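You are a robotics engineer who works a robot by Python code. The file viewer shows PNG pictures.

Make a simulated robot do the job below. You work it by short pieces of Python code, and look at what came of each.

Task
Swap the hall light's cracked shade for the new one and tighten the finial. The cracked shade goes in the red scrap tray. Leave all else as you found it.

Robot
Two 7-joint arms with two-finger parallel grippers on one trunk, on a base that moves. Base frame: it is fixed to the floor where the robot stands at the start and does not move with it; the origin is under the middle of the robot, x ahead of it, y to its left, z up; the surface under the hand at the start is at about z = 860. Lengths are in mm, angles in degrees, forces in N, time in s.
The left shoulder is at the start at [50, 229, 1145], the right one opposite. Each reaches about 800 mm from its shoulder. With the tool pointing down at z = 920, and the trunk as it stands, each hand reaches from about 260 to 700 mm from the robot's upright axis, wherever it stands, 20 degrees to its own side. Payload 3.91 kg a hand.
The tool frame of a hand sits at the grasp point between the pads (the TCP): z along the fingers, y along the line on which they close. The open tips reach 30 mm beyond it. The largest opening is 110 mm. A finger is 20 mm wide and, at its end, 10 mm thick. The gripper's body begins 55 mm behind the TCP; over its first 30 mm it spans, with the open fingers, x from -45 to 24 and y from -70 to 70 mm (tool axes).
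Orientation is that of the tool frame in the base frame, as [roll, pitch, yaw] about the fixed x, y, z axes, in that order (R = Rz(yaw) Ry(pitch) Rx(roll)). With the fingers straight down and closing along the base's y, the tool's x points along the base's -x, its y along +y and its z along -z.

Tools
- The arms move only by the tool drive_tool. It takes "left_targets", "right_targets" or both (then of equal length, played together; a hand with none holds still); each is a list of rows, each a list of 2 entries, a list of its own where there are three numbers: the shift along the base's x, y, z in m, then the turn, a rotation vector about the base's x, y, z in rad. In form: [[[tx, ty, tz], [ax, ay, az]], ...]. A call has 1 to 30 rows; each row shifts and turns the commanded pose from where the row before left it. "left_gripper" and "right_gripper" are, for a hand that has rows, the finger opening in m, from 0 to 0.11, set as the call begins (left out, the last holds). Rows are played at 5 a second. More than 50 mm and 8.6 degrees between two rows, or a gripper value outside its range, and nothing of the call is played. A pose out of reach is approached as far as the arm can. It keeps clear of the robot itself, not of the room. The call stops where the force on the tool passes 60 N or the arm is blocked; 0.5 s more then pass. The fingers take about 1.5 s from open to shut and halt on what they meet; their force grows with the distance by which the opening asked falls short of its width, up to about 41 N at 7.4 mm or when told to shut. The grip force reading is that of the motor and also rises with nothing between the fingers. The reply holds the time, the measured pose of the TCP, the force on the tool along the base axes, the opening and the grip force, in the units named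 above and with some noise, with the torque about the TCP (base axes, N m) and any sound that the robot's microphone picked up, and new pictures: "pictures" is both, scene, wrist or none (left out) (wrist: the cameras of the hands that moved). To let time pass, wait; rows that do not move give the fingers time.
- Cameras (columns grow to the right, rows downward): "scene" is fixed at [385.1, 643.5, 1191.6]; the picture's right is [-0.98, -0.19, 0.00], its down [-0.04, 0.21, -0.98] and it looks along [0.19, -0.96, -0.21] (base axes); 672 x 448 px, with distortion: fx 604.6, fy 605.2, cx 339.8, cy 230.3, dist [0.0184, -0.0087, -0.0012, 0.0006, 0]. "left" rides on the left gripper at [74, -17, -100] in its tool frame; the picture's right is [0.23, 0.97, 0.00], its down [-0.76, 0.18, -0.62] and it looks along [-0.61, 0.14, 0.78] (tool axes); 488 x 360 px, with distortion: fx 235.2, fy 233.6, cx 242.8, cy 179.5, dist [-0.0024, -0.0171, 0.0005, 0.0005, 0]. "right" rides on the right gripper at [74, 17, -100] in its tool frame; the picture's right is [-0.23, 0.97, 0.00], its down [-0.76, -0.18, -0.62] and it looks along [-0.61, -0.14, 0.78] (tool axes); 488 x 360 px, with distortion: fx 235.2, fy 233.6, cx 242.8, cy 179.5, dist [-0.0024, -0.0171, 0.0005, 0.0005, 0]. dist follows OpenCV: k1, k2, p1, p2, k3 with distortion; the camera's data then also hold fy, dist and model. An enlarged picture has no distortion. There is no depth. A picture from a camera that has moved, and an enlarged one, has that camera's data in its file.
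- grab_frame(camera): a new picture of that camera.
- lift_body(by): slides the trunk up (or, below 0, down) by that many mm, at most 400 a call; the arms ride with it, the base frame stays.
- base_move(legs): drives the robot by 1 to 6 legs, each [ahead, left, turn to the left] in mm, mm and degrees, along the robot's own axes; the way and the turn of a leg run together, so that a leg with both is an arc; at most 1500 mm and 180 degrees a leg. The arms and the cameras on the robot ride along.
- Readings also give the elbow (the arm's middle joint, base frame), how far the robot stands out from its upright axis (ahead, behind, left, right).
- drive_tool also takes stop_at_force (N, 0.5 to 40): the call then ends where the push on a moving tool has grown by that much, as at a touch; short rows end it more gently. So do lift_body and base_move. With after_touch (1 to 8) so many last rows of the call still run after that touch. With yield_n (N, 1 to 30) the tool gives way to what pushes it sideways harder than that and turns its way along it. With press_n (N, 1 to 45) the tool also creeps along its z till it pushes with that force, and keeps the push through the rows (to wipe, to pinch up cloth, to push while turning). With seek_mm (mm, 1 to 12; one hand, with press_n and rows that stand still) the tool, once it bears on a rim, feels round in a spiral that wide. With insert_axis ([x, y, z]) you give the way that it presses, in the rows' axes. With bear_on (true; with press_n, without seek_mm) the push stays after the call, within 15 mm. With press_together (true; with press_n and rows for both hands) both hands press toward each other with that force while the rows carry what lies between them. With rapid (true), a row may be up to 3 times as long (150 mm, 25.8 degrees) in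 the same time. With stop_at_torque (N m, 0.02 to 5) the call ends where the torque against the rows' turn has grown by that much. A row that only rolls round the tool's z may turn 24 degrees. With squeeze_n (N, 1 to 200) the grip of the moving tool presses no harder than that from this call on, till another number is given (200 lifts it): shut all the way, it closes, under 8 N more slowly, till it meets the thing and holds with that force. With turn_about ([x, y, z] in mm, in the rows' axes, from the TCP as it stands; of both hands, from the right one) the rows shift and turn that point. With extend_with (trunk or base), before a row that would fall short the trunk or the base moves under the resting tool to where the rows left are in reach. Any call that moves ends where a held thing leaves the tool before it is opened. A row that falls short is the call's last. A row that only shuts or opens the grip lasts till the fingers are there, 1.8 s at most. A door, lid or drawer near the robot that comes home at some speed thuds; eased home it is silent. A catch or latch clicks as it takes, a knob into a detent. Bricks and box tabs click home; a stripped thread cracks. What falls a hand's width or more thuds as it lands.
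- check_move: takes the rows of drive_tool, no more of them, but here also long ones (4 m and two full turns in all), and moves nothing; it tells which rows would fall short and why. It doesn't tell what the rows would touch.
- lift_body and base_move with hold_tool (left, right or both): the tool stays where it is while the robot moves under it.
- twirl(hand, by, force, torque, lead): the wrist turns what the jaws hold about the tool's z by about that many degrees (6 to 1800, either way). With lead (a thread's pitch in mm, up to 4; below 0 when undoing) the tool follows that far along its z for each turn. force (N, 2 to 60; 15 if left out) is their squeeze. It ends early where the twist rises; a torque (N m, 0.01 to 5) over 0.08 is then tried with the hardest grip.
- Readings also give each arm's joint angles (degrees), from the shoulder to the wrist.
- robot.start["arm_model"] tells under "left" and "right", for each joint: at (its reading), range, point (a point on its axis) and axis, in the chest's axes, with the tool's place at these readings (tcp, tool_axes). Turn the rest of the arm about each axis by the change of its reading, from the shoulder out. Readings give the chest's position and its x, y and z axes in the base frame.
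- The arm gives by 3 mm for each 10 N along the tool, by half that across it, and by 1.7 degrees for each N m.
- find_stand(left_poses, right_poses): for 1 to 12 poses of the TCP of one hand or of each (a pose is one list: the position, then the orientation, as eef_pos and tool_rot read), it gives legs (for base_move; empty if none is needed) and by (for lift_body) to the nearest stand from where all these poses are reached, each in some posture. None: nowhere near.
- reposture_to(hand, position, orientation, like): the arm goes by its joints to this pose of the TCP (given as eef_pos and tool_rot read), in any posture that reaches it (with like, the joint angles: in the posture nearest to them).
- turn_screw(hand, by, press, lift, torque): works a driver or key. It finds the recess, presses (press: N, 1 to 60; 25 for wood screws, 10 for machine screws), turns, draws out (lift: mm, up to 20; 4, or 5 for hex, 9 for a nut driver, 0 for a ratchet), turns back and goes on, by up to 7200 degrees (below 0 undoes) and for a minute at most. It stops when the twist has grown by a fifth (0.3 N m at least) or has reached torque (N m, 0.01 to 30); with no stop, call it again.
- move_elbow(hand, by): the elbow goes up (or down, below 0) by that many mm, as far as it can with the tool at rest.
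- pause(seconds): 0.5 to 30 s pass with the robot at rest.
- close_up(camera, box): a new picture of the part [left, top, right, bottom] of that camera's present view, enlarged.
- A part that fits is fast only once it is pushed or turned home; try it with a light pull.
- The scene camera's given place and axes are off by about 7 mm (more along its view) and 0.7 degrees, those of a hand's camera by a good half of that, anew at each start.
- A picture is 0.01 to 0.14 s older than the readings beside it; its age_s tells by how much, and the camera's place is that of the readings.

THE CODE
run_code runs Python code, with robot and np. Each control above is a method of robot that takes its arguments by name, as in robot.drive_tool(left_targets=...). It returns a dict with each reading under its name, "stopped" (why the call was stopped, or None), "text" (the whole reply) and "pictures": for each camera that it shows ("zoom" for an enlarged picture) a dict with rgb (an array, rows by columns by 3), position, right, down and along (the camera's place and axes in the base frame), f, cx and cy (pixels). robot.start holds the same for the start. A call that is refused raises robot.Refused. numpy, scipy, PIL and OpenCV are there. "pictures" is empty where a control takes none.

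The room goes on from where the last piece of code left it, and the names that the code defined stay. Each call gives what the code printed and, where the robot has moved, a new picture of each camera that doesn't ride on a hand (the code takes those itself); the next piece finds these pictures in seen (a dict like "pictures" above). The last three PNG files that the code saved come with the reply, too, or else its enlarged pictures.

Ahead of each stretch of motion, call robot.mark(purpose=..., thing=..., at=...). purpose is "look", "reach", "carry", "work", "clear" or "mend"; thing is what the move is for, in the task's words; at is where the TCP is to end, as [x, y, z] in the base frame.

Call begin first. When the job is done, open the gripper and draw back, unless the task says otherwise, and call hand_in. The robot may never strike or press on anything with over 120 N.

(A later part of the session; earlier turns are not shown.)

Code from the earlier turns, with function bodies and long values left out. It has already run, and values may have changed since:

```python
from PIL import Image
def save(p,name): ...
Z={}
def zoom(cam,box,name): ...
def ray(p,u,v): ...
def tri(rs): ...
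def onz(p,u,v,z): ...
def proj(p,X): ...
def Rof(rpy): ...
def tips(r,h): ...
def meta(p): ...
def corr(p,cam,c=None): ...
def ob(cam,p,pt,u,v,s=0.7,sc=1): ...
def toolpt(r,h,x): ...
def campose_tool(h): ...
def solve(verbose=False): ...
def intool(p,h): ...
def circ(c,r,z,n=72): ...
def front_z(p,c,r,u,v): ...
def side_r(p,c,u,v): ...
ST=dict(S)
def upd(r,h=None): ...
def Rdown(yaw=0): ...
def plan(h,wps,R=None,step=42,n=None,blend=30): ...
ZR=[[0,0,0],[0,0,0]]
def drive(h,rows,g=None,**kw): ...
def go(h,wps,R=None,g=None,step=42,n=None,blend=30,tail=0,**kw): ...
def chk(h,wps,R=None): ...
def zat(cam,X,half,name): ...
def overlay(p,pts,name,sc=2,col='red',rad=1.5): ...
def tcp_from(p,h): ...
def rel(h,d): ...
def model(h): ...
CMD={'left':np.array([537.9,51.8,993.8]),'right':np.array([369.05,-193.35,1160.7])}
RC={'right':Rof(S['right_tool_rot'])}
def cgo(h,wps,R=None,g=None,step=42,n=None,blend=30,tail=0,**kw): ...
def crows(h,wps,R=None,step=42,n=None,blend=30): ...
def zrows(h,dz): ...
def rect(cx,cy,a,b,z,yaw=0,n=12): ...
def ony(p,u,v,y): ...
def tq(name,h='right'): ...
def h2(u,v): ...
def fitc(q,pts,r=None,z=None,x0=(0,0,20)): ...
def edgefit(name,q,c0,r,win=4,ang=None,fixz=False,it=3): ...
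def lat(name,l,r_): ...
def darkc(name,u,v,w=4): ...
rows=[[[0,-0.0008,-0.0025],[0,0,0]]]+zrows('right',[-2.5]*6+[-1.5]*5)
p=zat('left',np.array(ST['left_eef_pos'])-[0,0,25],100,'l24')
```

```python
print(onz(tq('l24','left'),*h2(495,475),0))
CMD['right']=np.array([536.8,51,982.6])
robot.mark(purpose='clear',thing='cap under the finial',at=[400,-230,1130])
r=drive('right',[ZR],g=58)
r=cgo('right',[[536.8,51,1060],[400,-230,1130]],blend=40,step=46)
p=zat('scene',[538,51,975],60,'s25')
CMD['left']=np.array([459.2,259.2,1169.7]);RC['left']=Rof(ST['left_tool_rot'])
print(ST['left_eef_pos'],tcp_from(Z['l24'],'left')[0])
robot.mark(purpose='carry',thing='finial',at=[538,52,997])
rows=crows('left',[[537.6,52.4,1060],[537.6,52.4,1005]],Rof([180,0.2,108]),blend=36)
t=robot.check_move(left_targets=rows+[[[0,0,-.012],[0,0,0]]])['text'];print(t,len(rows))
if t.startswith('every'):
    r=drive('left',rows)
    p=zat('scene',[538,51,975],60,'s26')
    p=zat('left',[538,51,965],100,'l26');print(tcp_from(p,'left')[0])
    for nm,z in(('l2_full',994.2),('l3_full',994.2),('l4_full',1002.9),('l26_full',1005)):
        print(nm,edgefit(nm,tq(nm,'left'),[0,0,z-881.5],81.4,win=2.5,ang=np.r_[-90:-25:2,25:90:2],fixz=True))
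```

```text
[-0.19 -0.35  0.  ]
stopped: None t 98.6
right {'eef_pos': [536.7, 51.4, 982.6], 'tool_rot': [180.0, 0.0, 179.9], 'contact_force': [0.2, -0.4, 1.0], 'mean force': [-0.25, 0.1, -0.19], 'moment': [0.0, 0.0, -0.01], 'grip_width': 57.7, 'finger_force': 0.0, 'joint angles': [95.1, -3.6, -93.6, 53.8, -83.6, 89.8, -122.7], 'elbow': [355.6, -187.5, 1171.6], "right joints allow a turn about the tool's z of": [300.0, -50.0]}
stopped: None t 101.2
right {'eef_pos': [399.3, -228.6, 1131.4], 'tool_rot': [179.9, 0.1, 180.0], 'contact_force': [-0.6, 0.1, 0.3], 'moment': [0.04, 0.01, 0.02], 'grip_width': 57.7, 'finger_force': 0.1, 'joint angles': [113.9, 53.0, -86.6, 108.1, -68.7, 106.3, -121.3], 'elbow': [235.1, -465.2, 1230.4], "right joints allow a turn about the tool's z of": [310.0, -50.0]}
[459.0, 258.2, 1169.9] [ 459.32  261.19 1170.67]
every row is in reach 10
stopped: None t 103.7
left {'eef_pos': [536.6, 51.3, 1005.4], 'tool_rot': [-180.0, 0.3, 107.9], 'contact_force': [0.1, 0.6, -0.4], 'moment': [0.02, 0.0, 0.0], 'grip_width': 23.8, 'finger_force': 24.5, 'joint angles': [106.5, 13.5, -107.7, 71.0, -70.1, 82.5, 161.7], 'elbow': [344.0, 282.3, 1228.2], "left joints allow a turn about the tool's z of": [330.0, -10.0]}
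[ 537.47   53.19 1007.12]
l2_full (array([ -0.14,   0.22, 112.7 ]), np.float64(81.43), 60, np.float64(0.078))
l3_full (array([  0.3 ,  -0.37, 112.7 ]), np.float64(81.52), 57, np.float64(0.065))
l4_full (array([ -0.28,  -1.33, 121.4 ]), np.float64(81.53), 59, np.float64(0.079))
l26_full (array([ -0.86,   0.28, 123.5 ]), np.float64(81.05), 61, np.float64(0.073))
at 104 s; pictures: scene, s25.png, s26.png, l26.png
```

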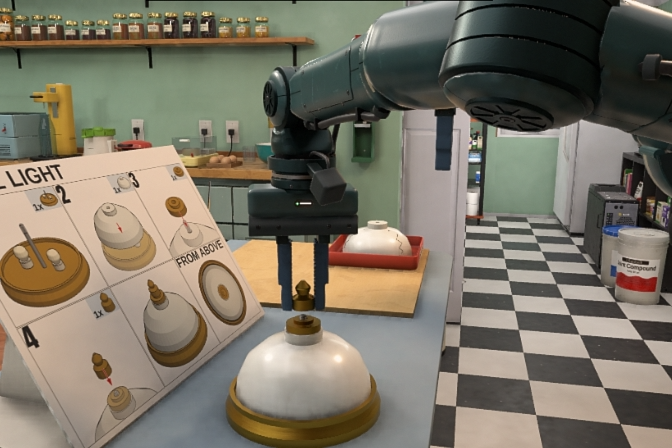

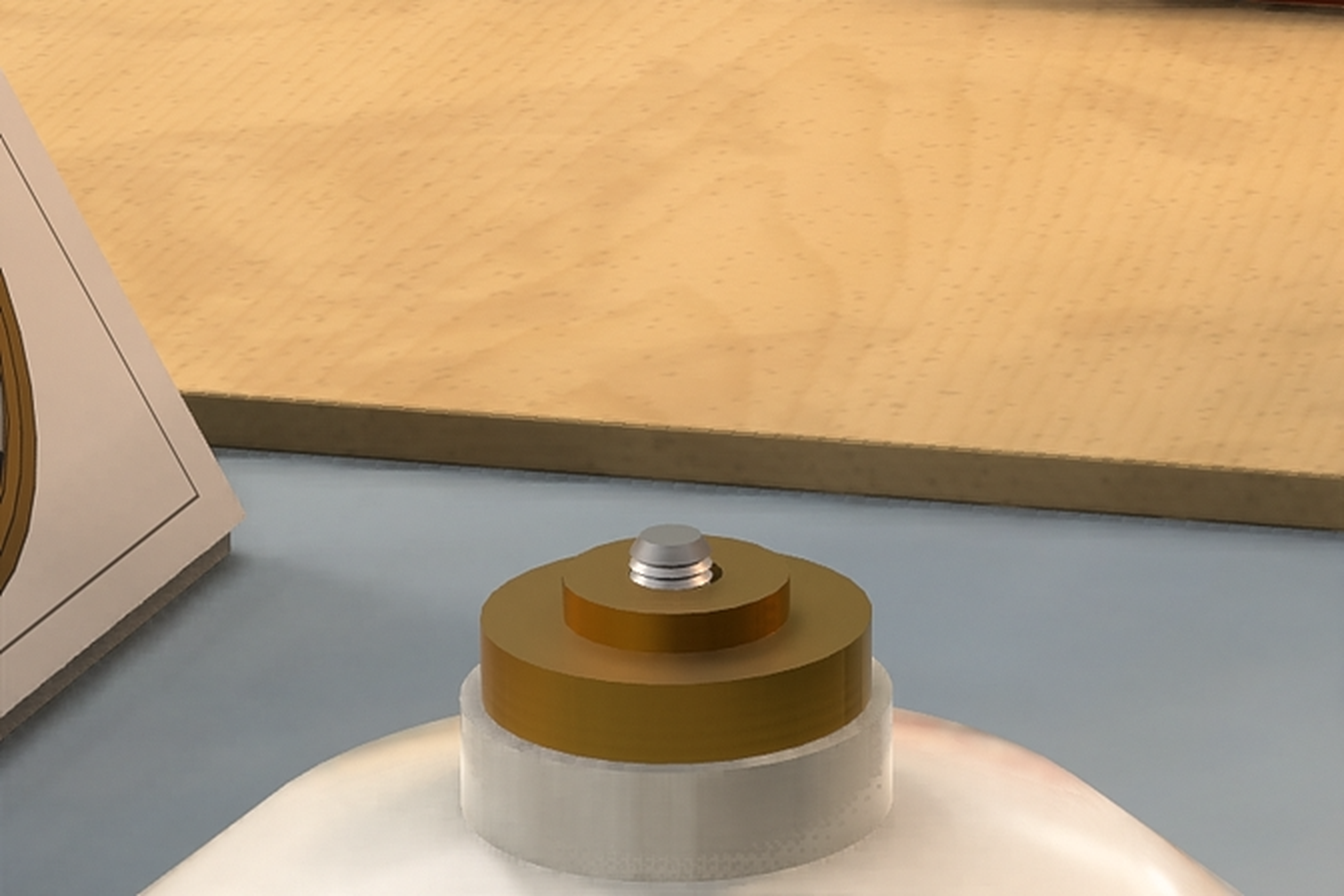

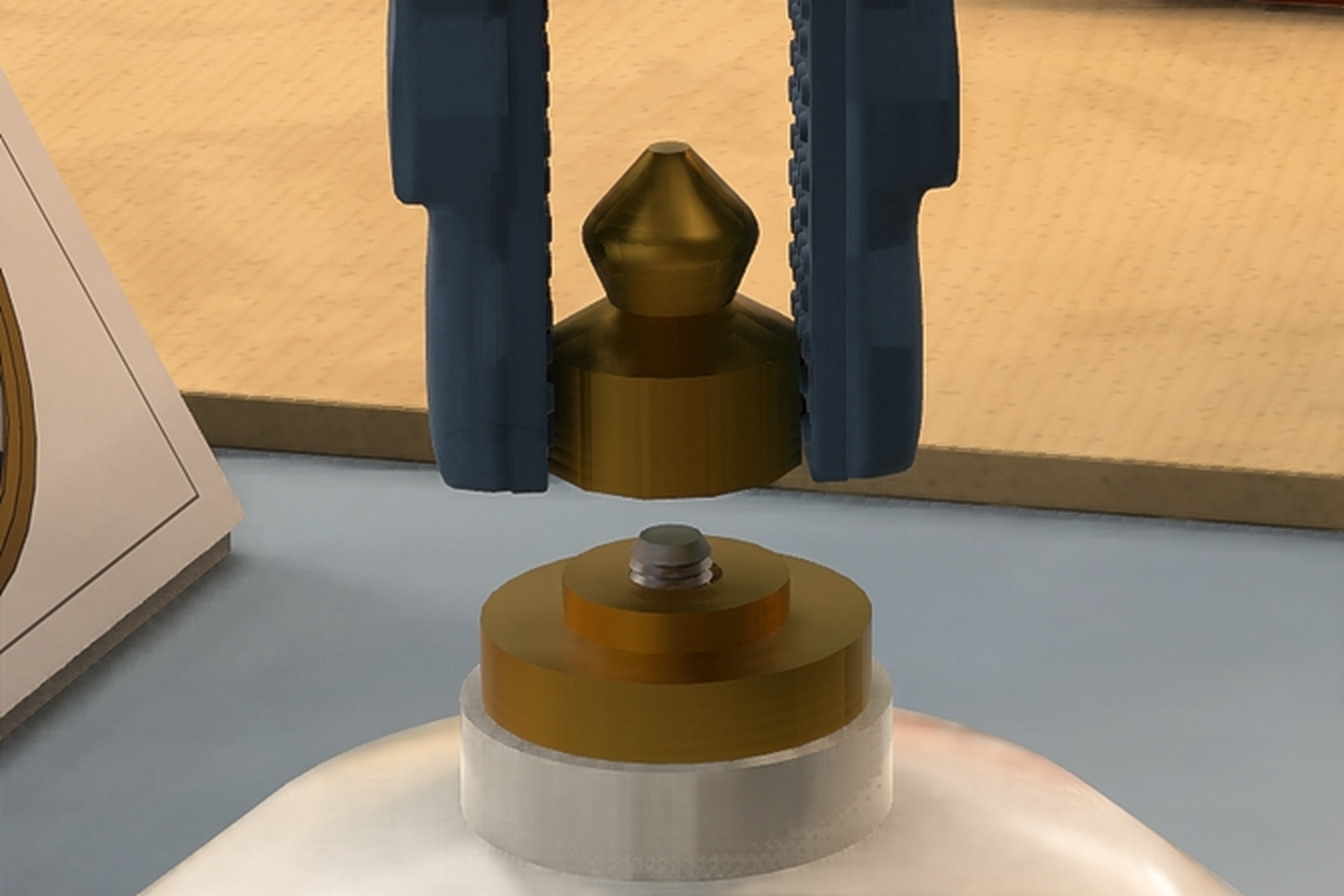

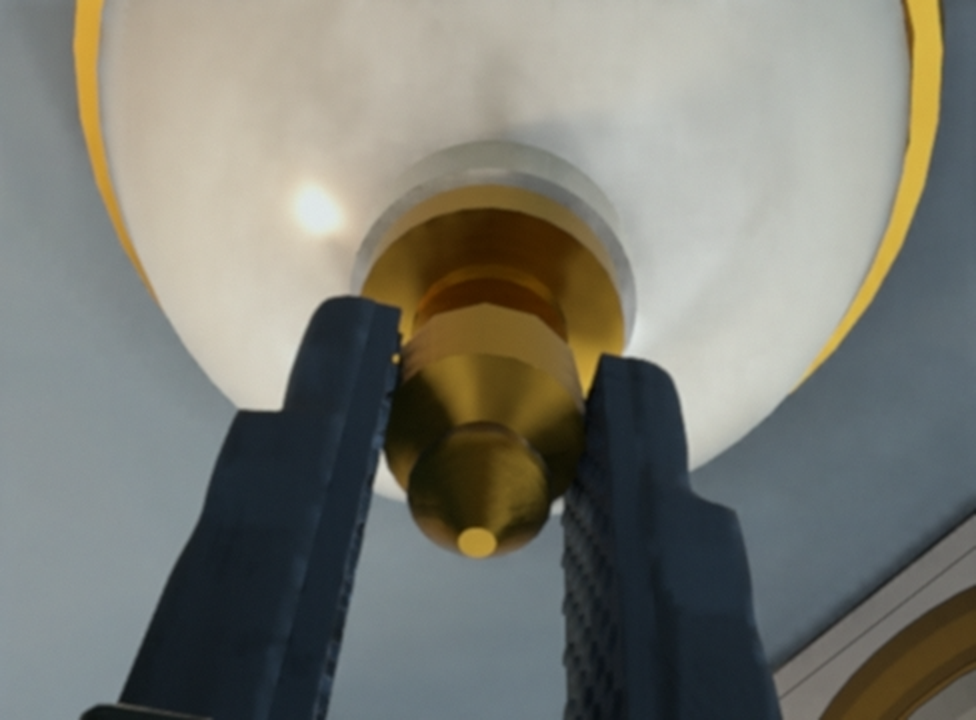

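```python
rows=[[[0.0005,-0.00055,-0.003],[0,0,0]]]+zrows('left',[-2]*2+[-1.2]*6)
r=drive('left',rows,stop_at_force=3)
p=zat('scene',[538,51,975],60,'s27')
p=zat('left',[538,51,965],100,'l27');print(tcp_from(p,'left')[0])
```

```text
stopped: stopped in row 5 (left hand): the force on the tool changed by as much as was asked; the commanded pose now lies on the row's line, as far along as the tool got t 105.2
left {'eef_pos': [538.0, 51.5, 998.6], 'tool_rot': [-179.9, 0.3, 107.9], 'contact_force': [-0.7, -0.2, -0.5], 'moment': [0.03, 0.01, 0.0], 'grip_width': 23.9, 'finger_force': 24.7, 'joint angles': [105.7, 13.3, -108.0, 70.9, -70.5, 81.8, 161.7], 'elbow': [345.0, 281.2, 1223.7], "left joints allow a turn about the tool's z of": [330.0, -10.0]}
{'stopped in row 5 (left hand)': "the force on the tool changed by as much as was asked; the commanded pose now lies on the row's line, as far along as the tool got"}
[537.37  53.6  998.04]
at 105 s; pictures: scene, s27.png, l27.png
```

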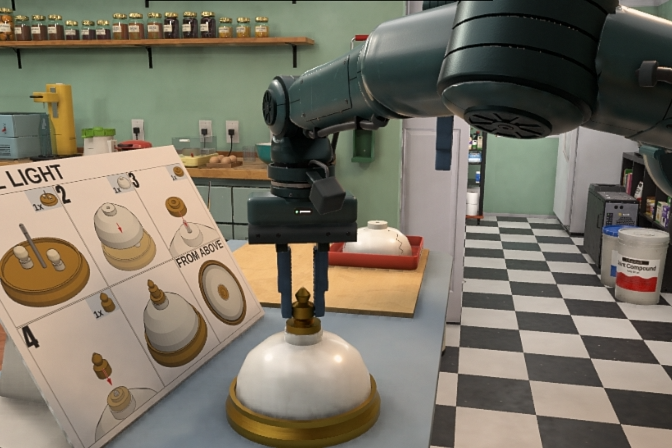

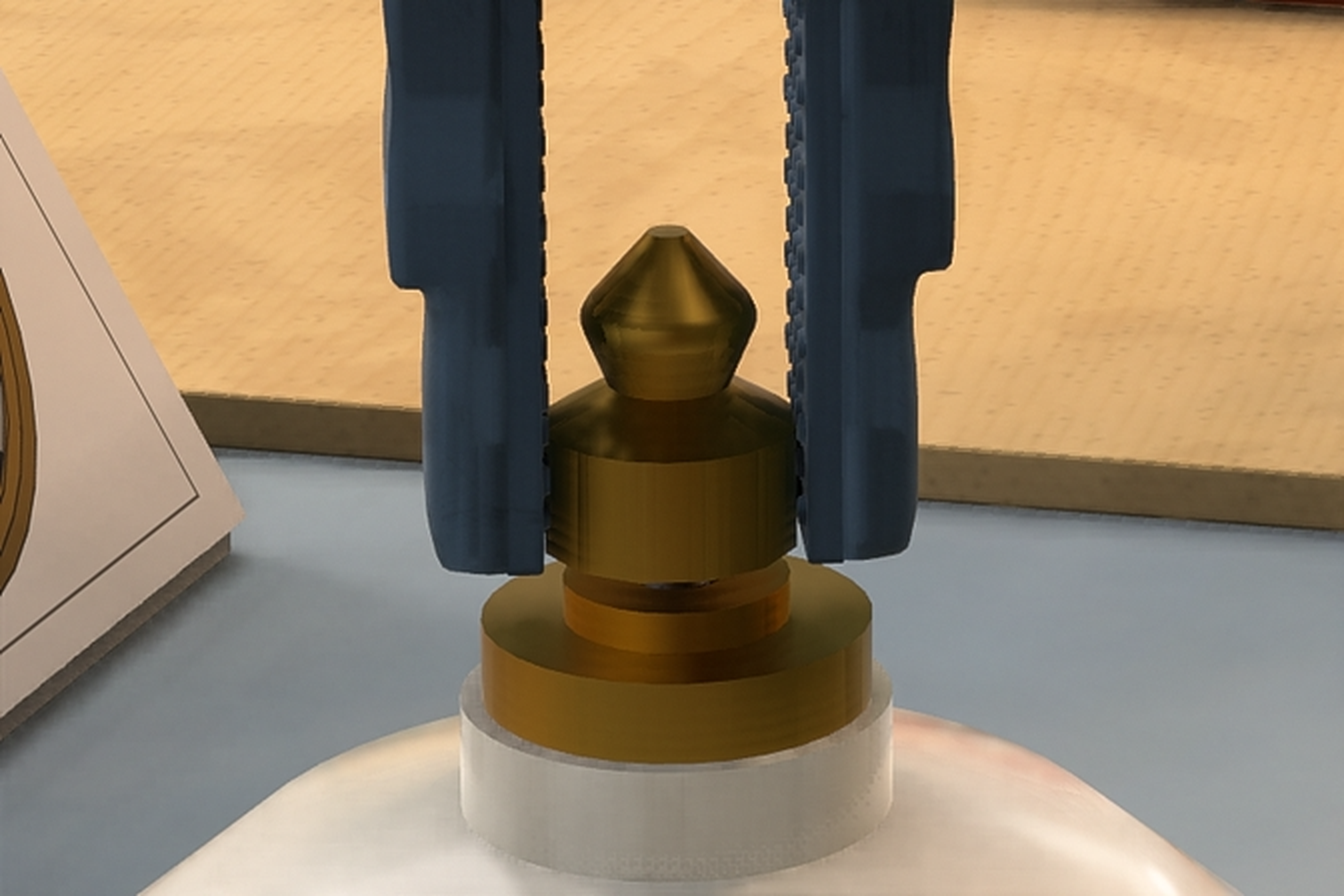

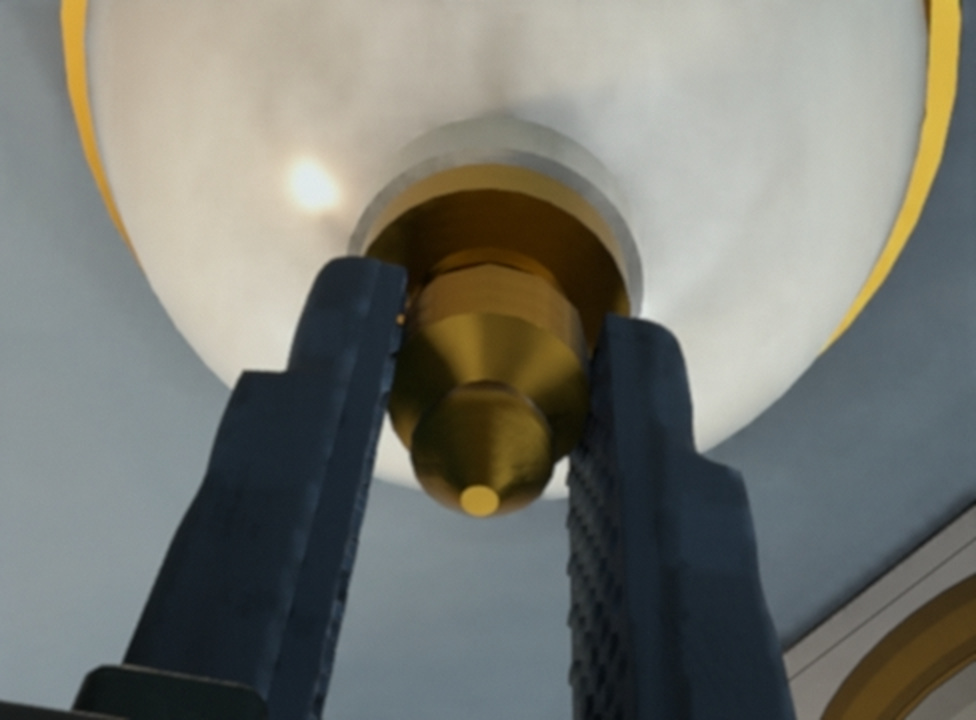

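```python
robot.mark(purpose='work',thing='finial',at=[538,52,994])
rows=[[[0,0,0],[0,0,-np.radians(a)]] for a in [8,14]+[20]*13+[14,8]]
r=drive('left',rows,press_n=4,stop_at_torque=0.2)
p=zat('scene',[538,51,975],60,'s28')
p=zat('left',[538,51,965],100,'l28');print(tcp_from(p,'left')[0])
```

```text
stopped: None t 109.0
left {'eef_pos': [537.4, 51.5, 997.3], 'tool_rot': [-180.0, 0.2, 164.0], 'contact_force': [0.2, 0.0, 4.4], 'moment': [0.03, 0.09, 0.05], 'grip_width': 23.9, 'finger_force': 24.2, 'joint angles': [95.4, 15.0, -91.1, 71.0, -85.3, 91.8, -139.9], 'elbow': [352.9, 290.6, 1172.2], "left joints allow a turn about the tool's z of": [30.0, -310.0]}
[537.    51.47 997.04]
at 109 s; pictures: scene, s28.png, l28.png
```

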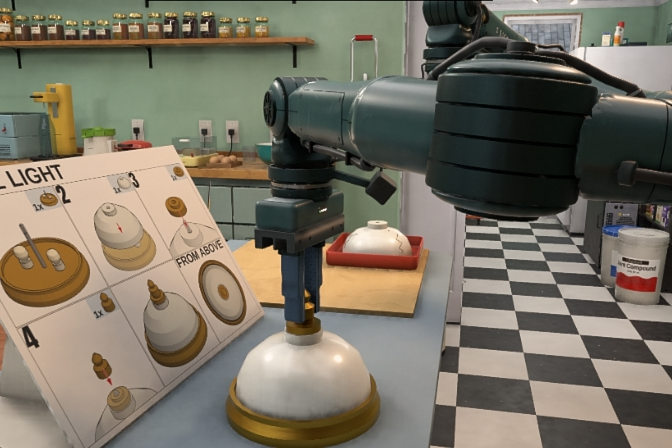

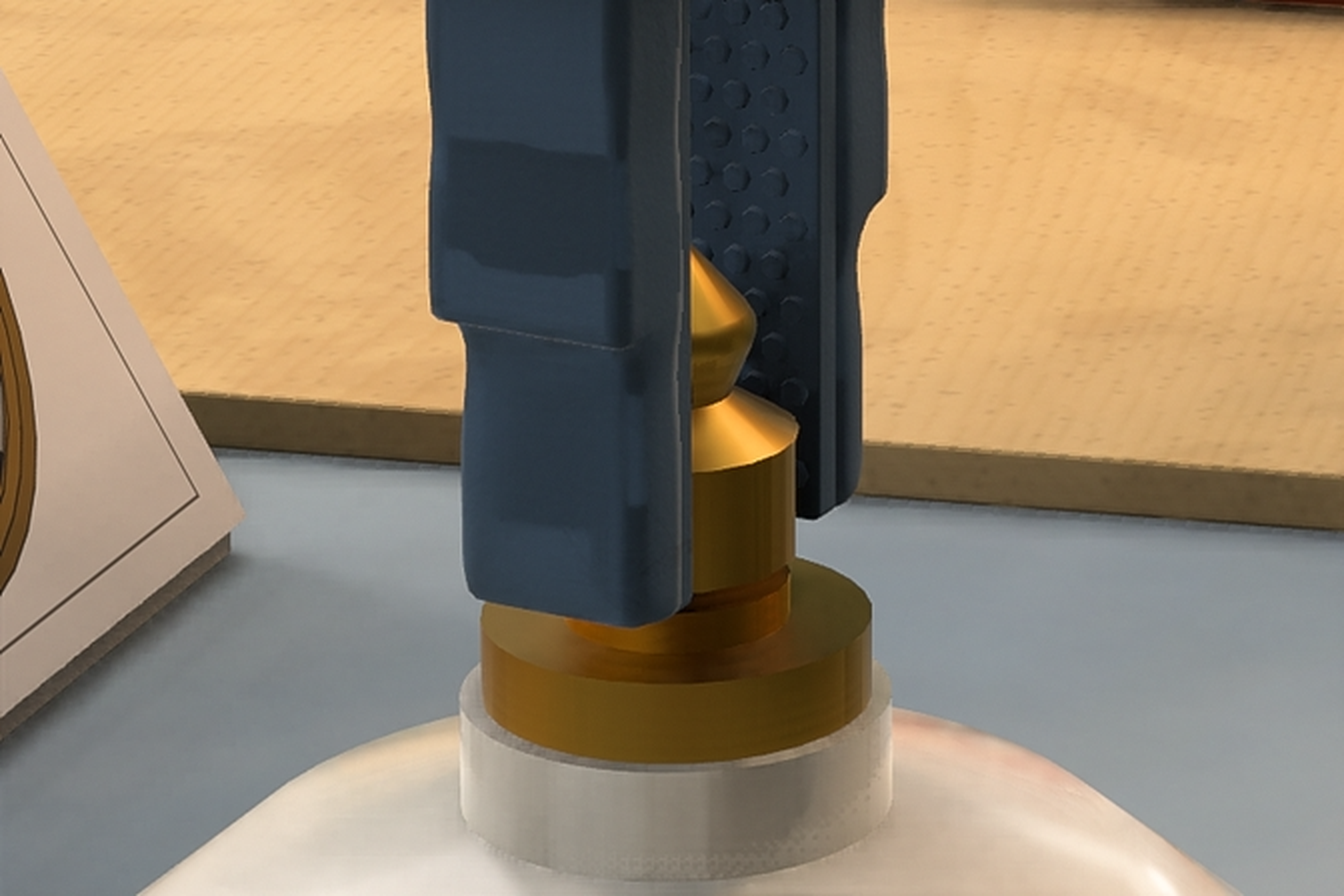

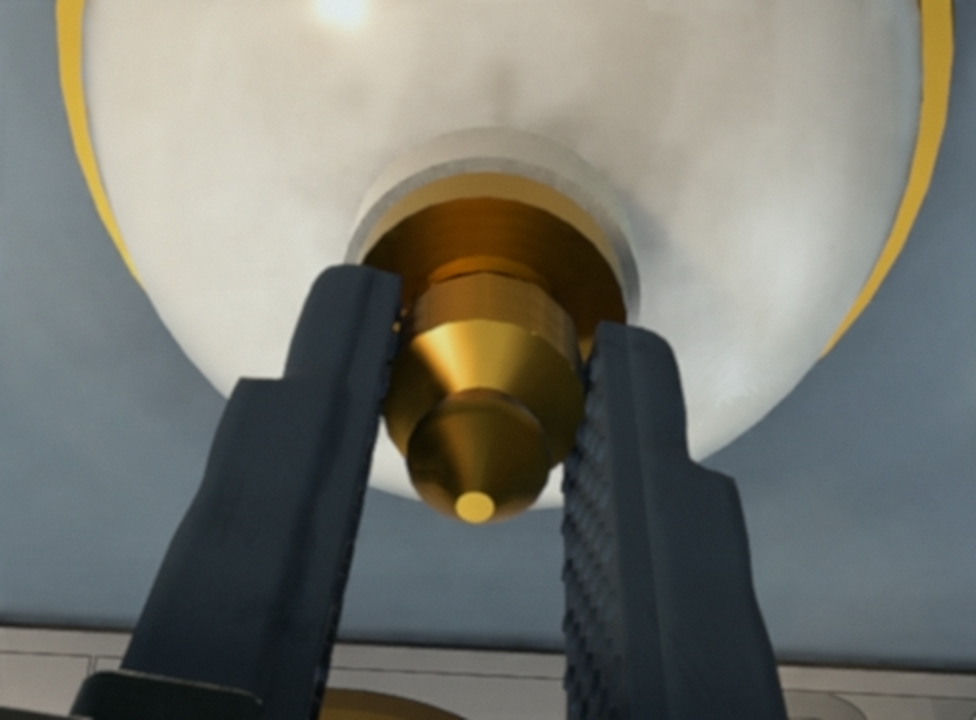

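```python
r=upd(robot.twirl(hand='left',by=1200,force=30,lead=1.25,torque=0.3))
p=zat('scene',[538,51,975],60,'s29')
p=zat('left',[538,51,965],100,'l29');print(tcp_from(p,'left')[0])
```

```text
clock: 152.6
left_eef_pos: [536.6, 51.6, 993.6]
left_tool_rot: [-179.6, 0.2, -29.6]
left_contact_force: [0.0, 0.8, 0.0]
left_mean force: [-0.13, -0.06, 0.06]
left_moment: [0.0, 0.02, 0.01]
left_grip_width: 36.8
left_finger_force: 0.1
left_joint angles: [91.5, 14.6, -85.2, 71.0, -90.6, 95.8, 26.6]
left_elbow: [356.3, 287.4, 1155.8]
right_eef_pos: [399.8, -228.5, 1131.1]
right_tool_rot: [180.0, 0.1, 179.9]
right_contact_force: [0.6, -0.9, 0.5]
right_mean force: [-0.03, -0.06, -0.09]
right_moment: [-0.01, 0.0, -0.02]
right_grip_width: 57.7
right_finger_force: 0.1
right_joint angles: [113.9, 52.8, -86.6, 107.9, -68.8, 106.4, -121.3]
right_elbow: [235.1, -465.2, 1230.4]
trunk travel left (down, up): [-366.0, 137.0]
robot x, y, heading: [0.1, 2.1, -0.2]
stands out: [634.0, 295.0, 353.0, 527.0]
chest position: [-0.1, -1.3, 1145.6]
chest axes: [[1.0, 0.0, 0.0], [0.0, 1.0, 0.0], [0.0, 0.0, 1.0]]
fingers rolled: 791.0
strokes: 8
stopped: the twist at the wrist rose to the torque asked for
[538.21  51.4  994.41]
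at 153 s; pictures: scene, s29.png, l29.png
```

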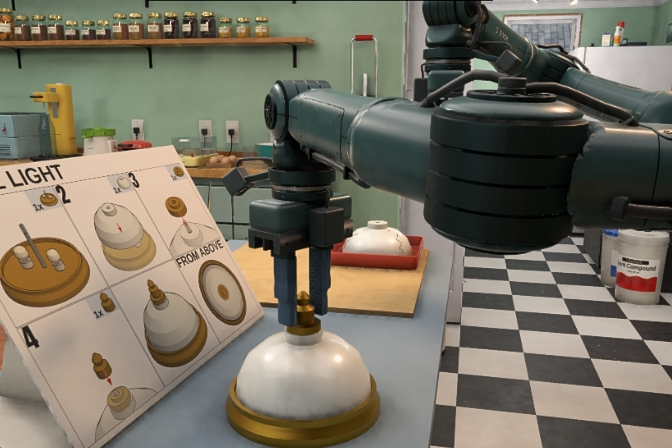

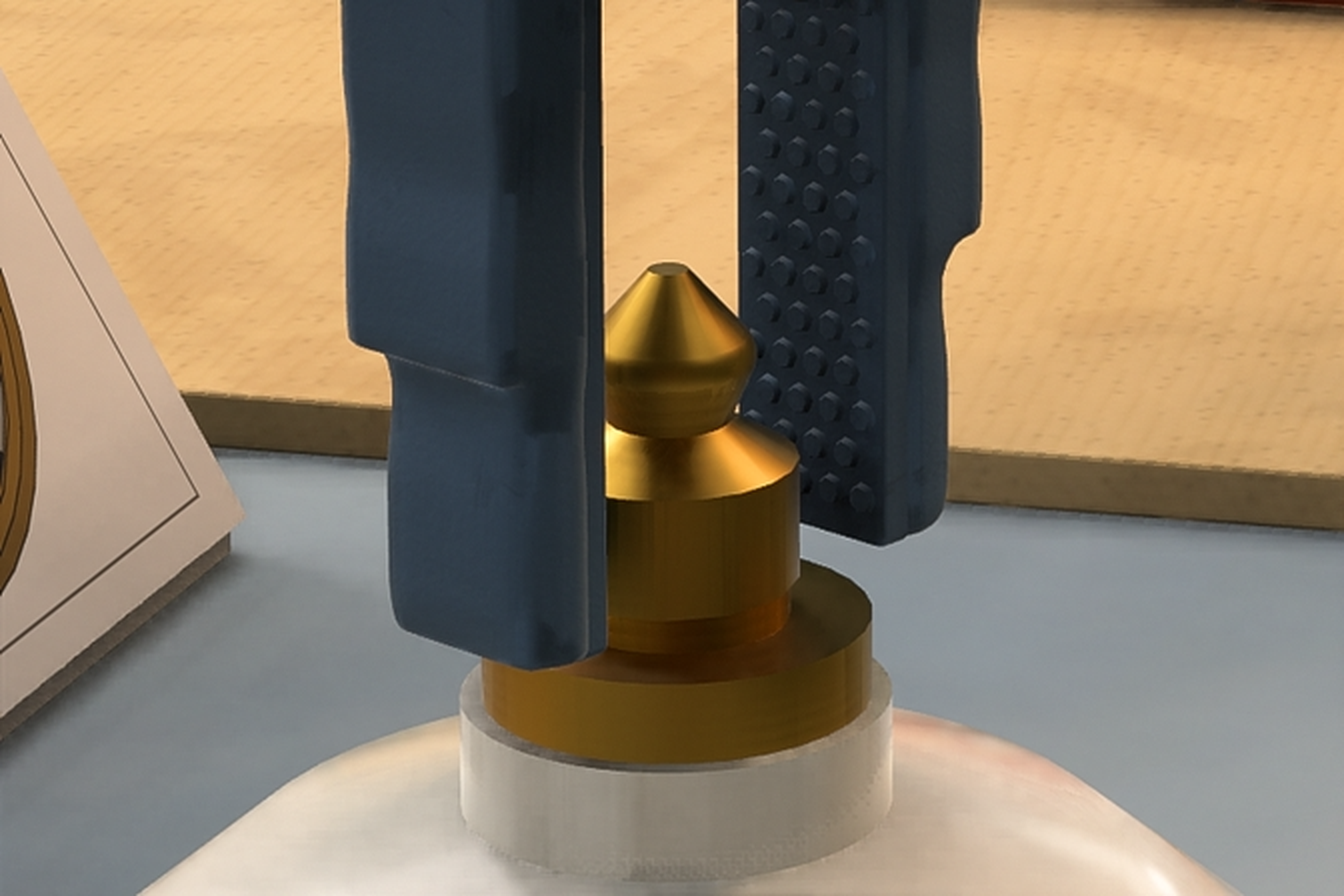

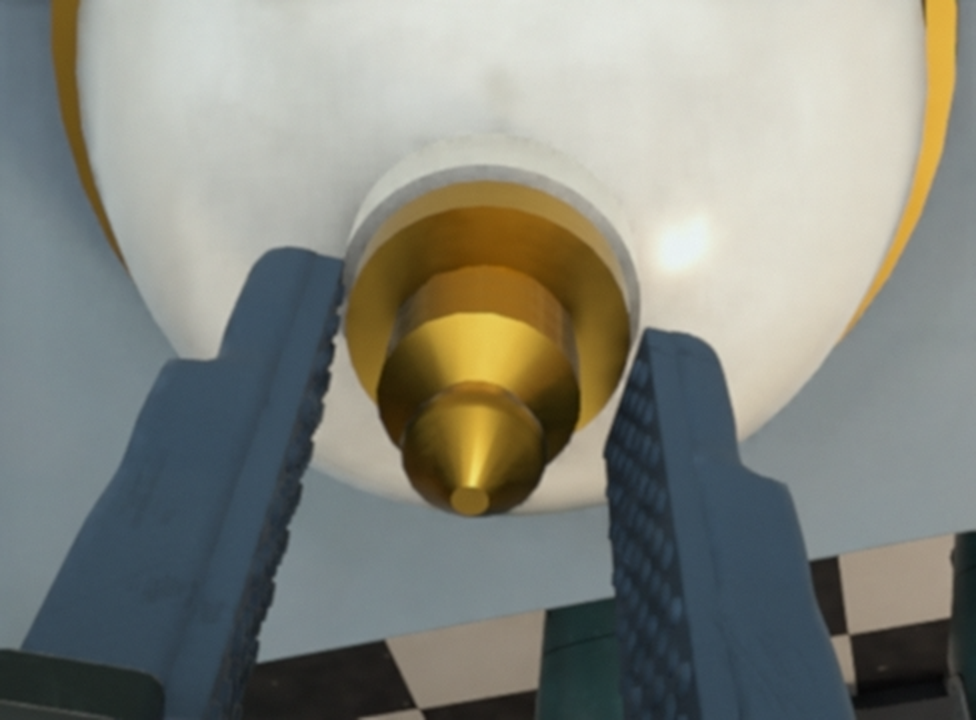

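```python
robot.mark(purpose='clear',thing='finial',at=[420,170,1170])
r=go('left',[rel('left',[0,0,85]),[420,170,1170]],g=60,blend=38)
print(r['text'])
p=zat('scene',[538,51,925],120,'s30')
p=zat('scene',[537,-584,910],80,'s31')
zoom('scene',[250,282,360,356],'fin2')
Image.fromarray(np.hstack([Z['fin']['rgb'],Z['fin2']['rgb']])).save('fin2.png')
```

```text
stopped: None t 154.8
left {'eef_pos': [421.0, 170.0, 1169.7], 'tool_rot': [-179.6, 0.1, -29.6], 'contact_force': [0.8, 0.1, -0.3], 'moment': [0.0, 0.01, -0.04], 'grip_width': 60.0, 'finger_force': 0.0, 'joint angles': [122.6, 39.7, -93.4, 97.6, -62.7, 103.9, 30.7], 'elbow': [261.7, 411.2, 1281.4], "left joints allow a turn about the tool's z of": [200.0, -160.0]}
clock: 154.8
left_eef_pos: [421.0, 170.0, 1169.7]
left_tool_rot: [-179.6, 0.1, -29.6]
left_contact_force: [0.8, 0.1, -0.3]
left_moment: [0.0, 0.01, -0.04]
left_grip_width: 60.0
left_finger_force: 0.0
left_joint angles: [122.6, 39.7, -93.4, 97.6, -62.7, 103.9, 30.7]
left_elbow: [261.7, 411.2, 1281.4]
right_eef_pos: [399.8, -228.5, 1131.1]
right_tool_rot: [180.0, 0.0, 179.9]
right_contact_force: [-0.8, -1.1, -0.3]
right_moment: [0.02, -0.01, 0.02]
right_grip_width: 57.7
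right_finger_force: 0.1
right_joint angles: [113.8, 52.8, -86.6, 107.9, -68.8, 106.4, -121.3]
right_elbow: [235.1, -465.2, 1230.4]
left joints allow a turn about the tool's z of: [200.0, -160.0]
trunk travel left (down, up): [-366.0, 137.0]
robot x, y, heading: [0.1, 2.1, -0.2]
stands out: [518.0, 295.0, 474.0, 527.0]
chest position: [-0.0, -1.3, 1145.6]
chest axes: [[1.0, 0.0, -0.0001], [0.0, 1.0, 0.0], [0.0001, 0.0, 1.0]]
fin2 (448, 672, 3) {'position': array([ 385.1,  643.5, 1191.6]), 'right': array([-0.98, -0.19,  0.  ]), 'down': array([-0.04,  0.21, -0.98]), 'along': array([ 0.19, -0.96, -0.21]), 'f': 3665.8, 'cx': 547.0, 'cy': -313.3, 'age_s': 0.118}
at 155 s; pictures: scene, s30.png, s31.png, fin2.png
```

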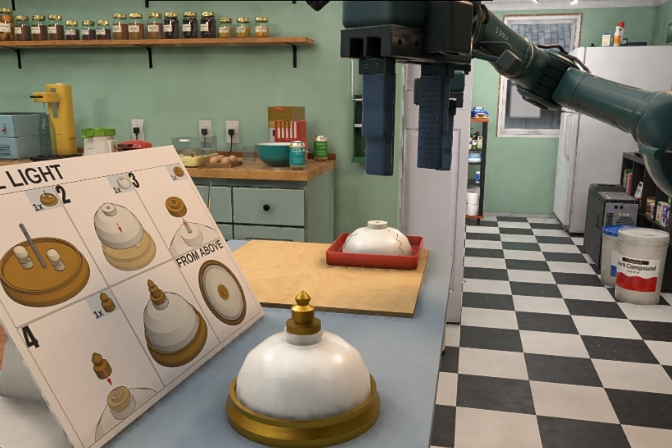

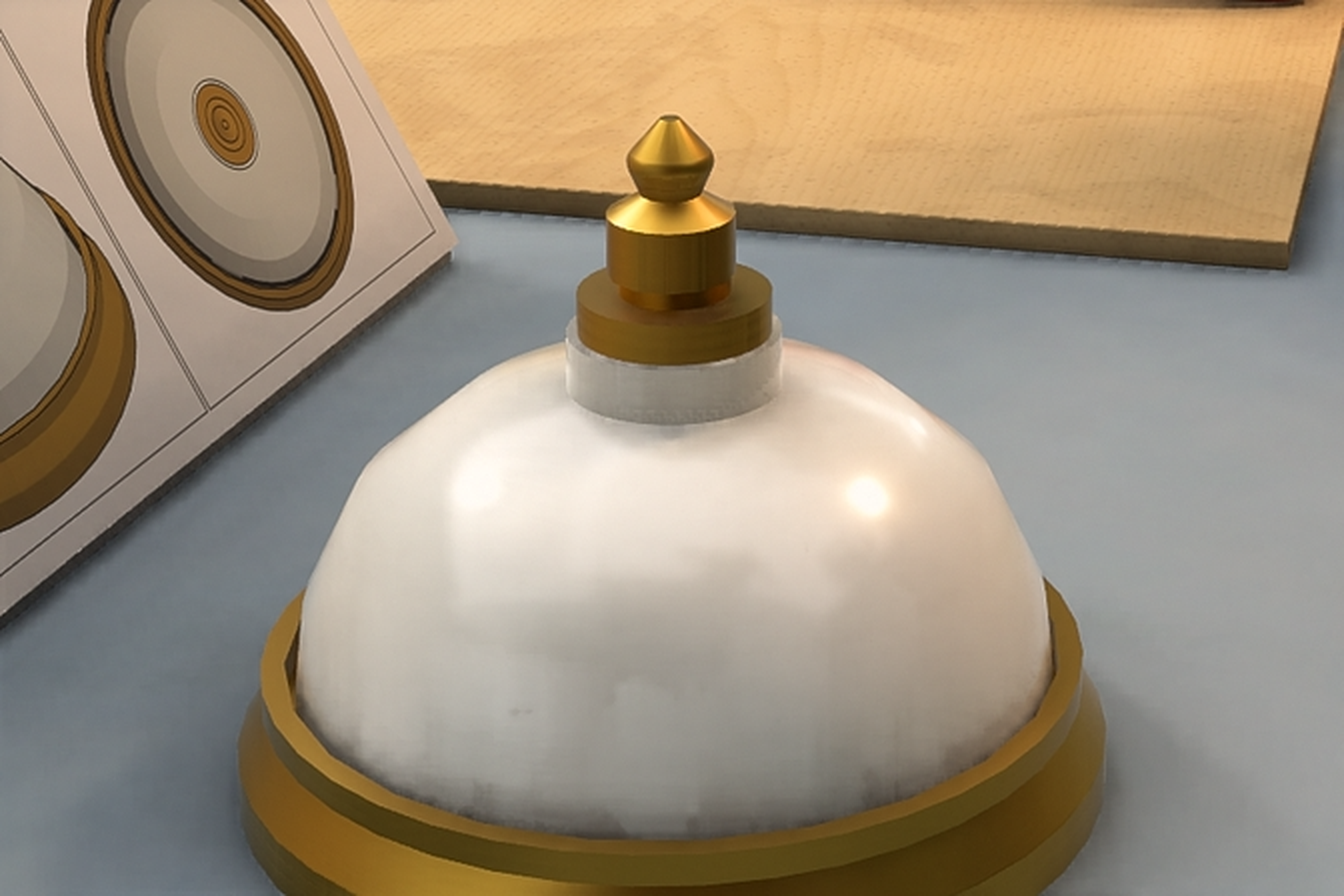

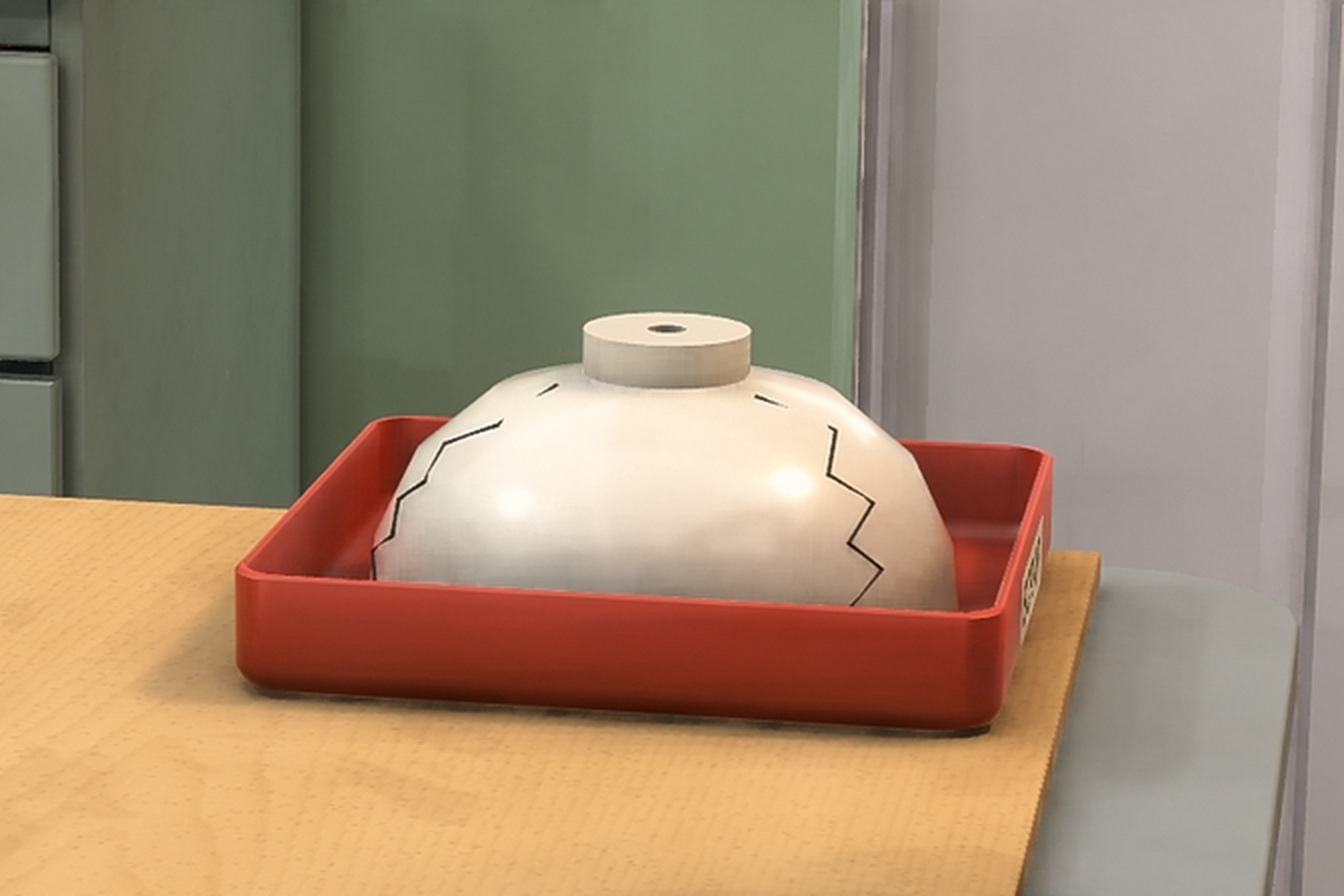

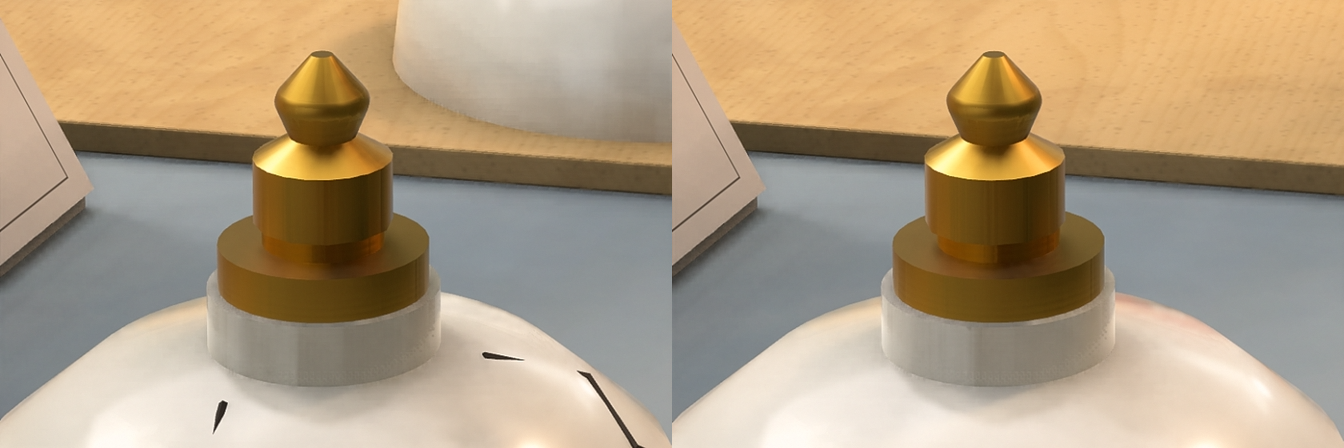

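Request:
hand_in()

```text
Handed in.
```

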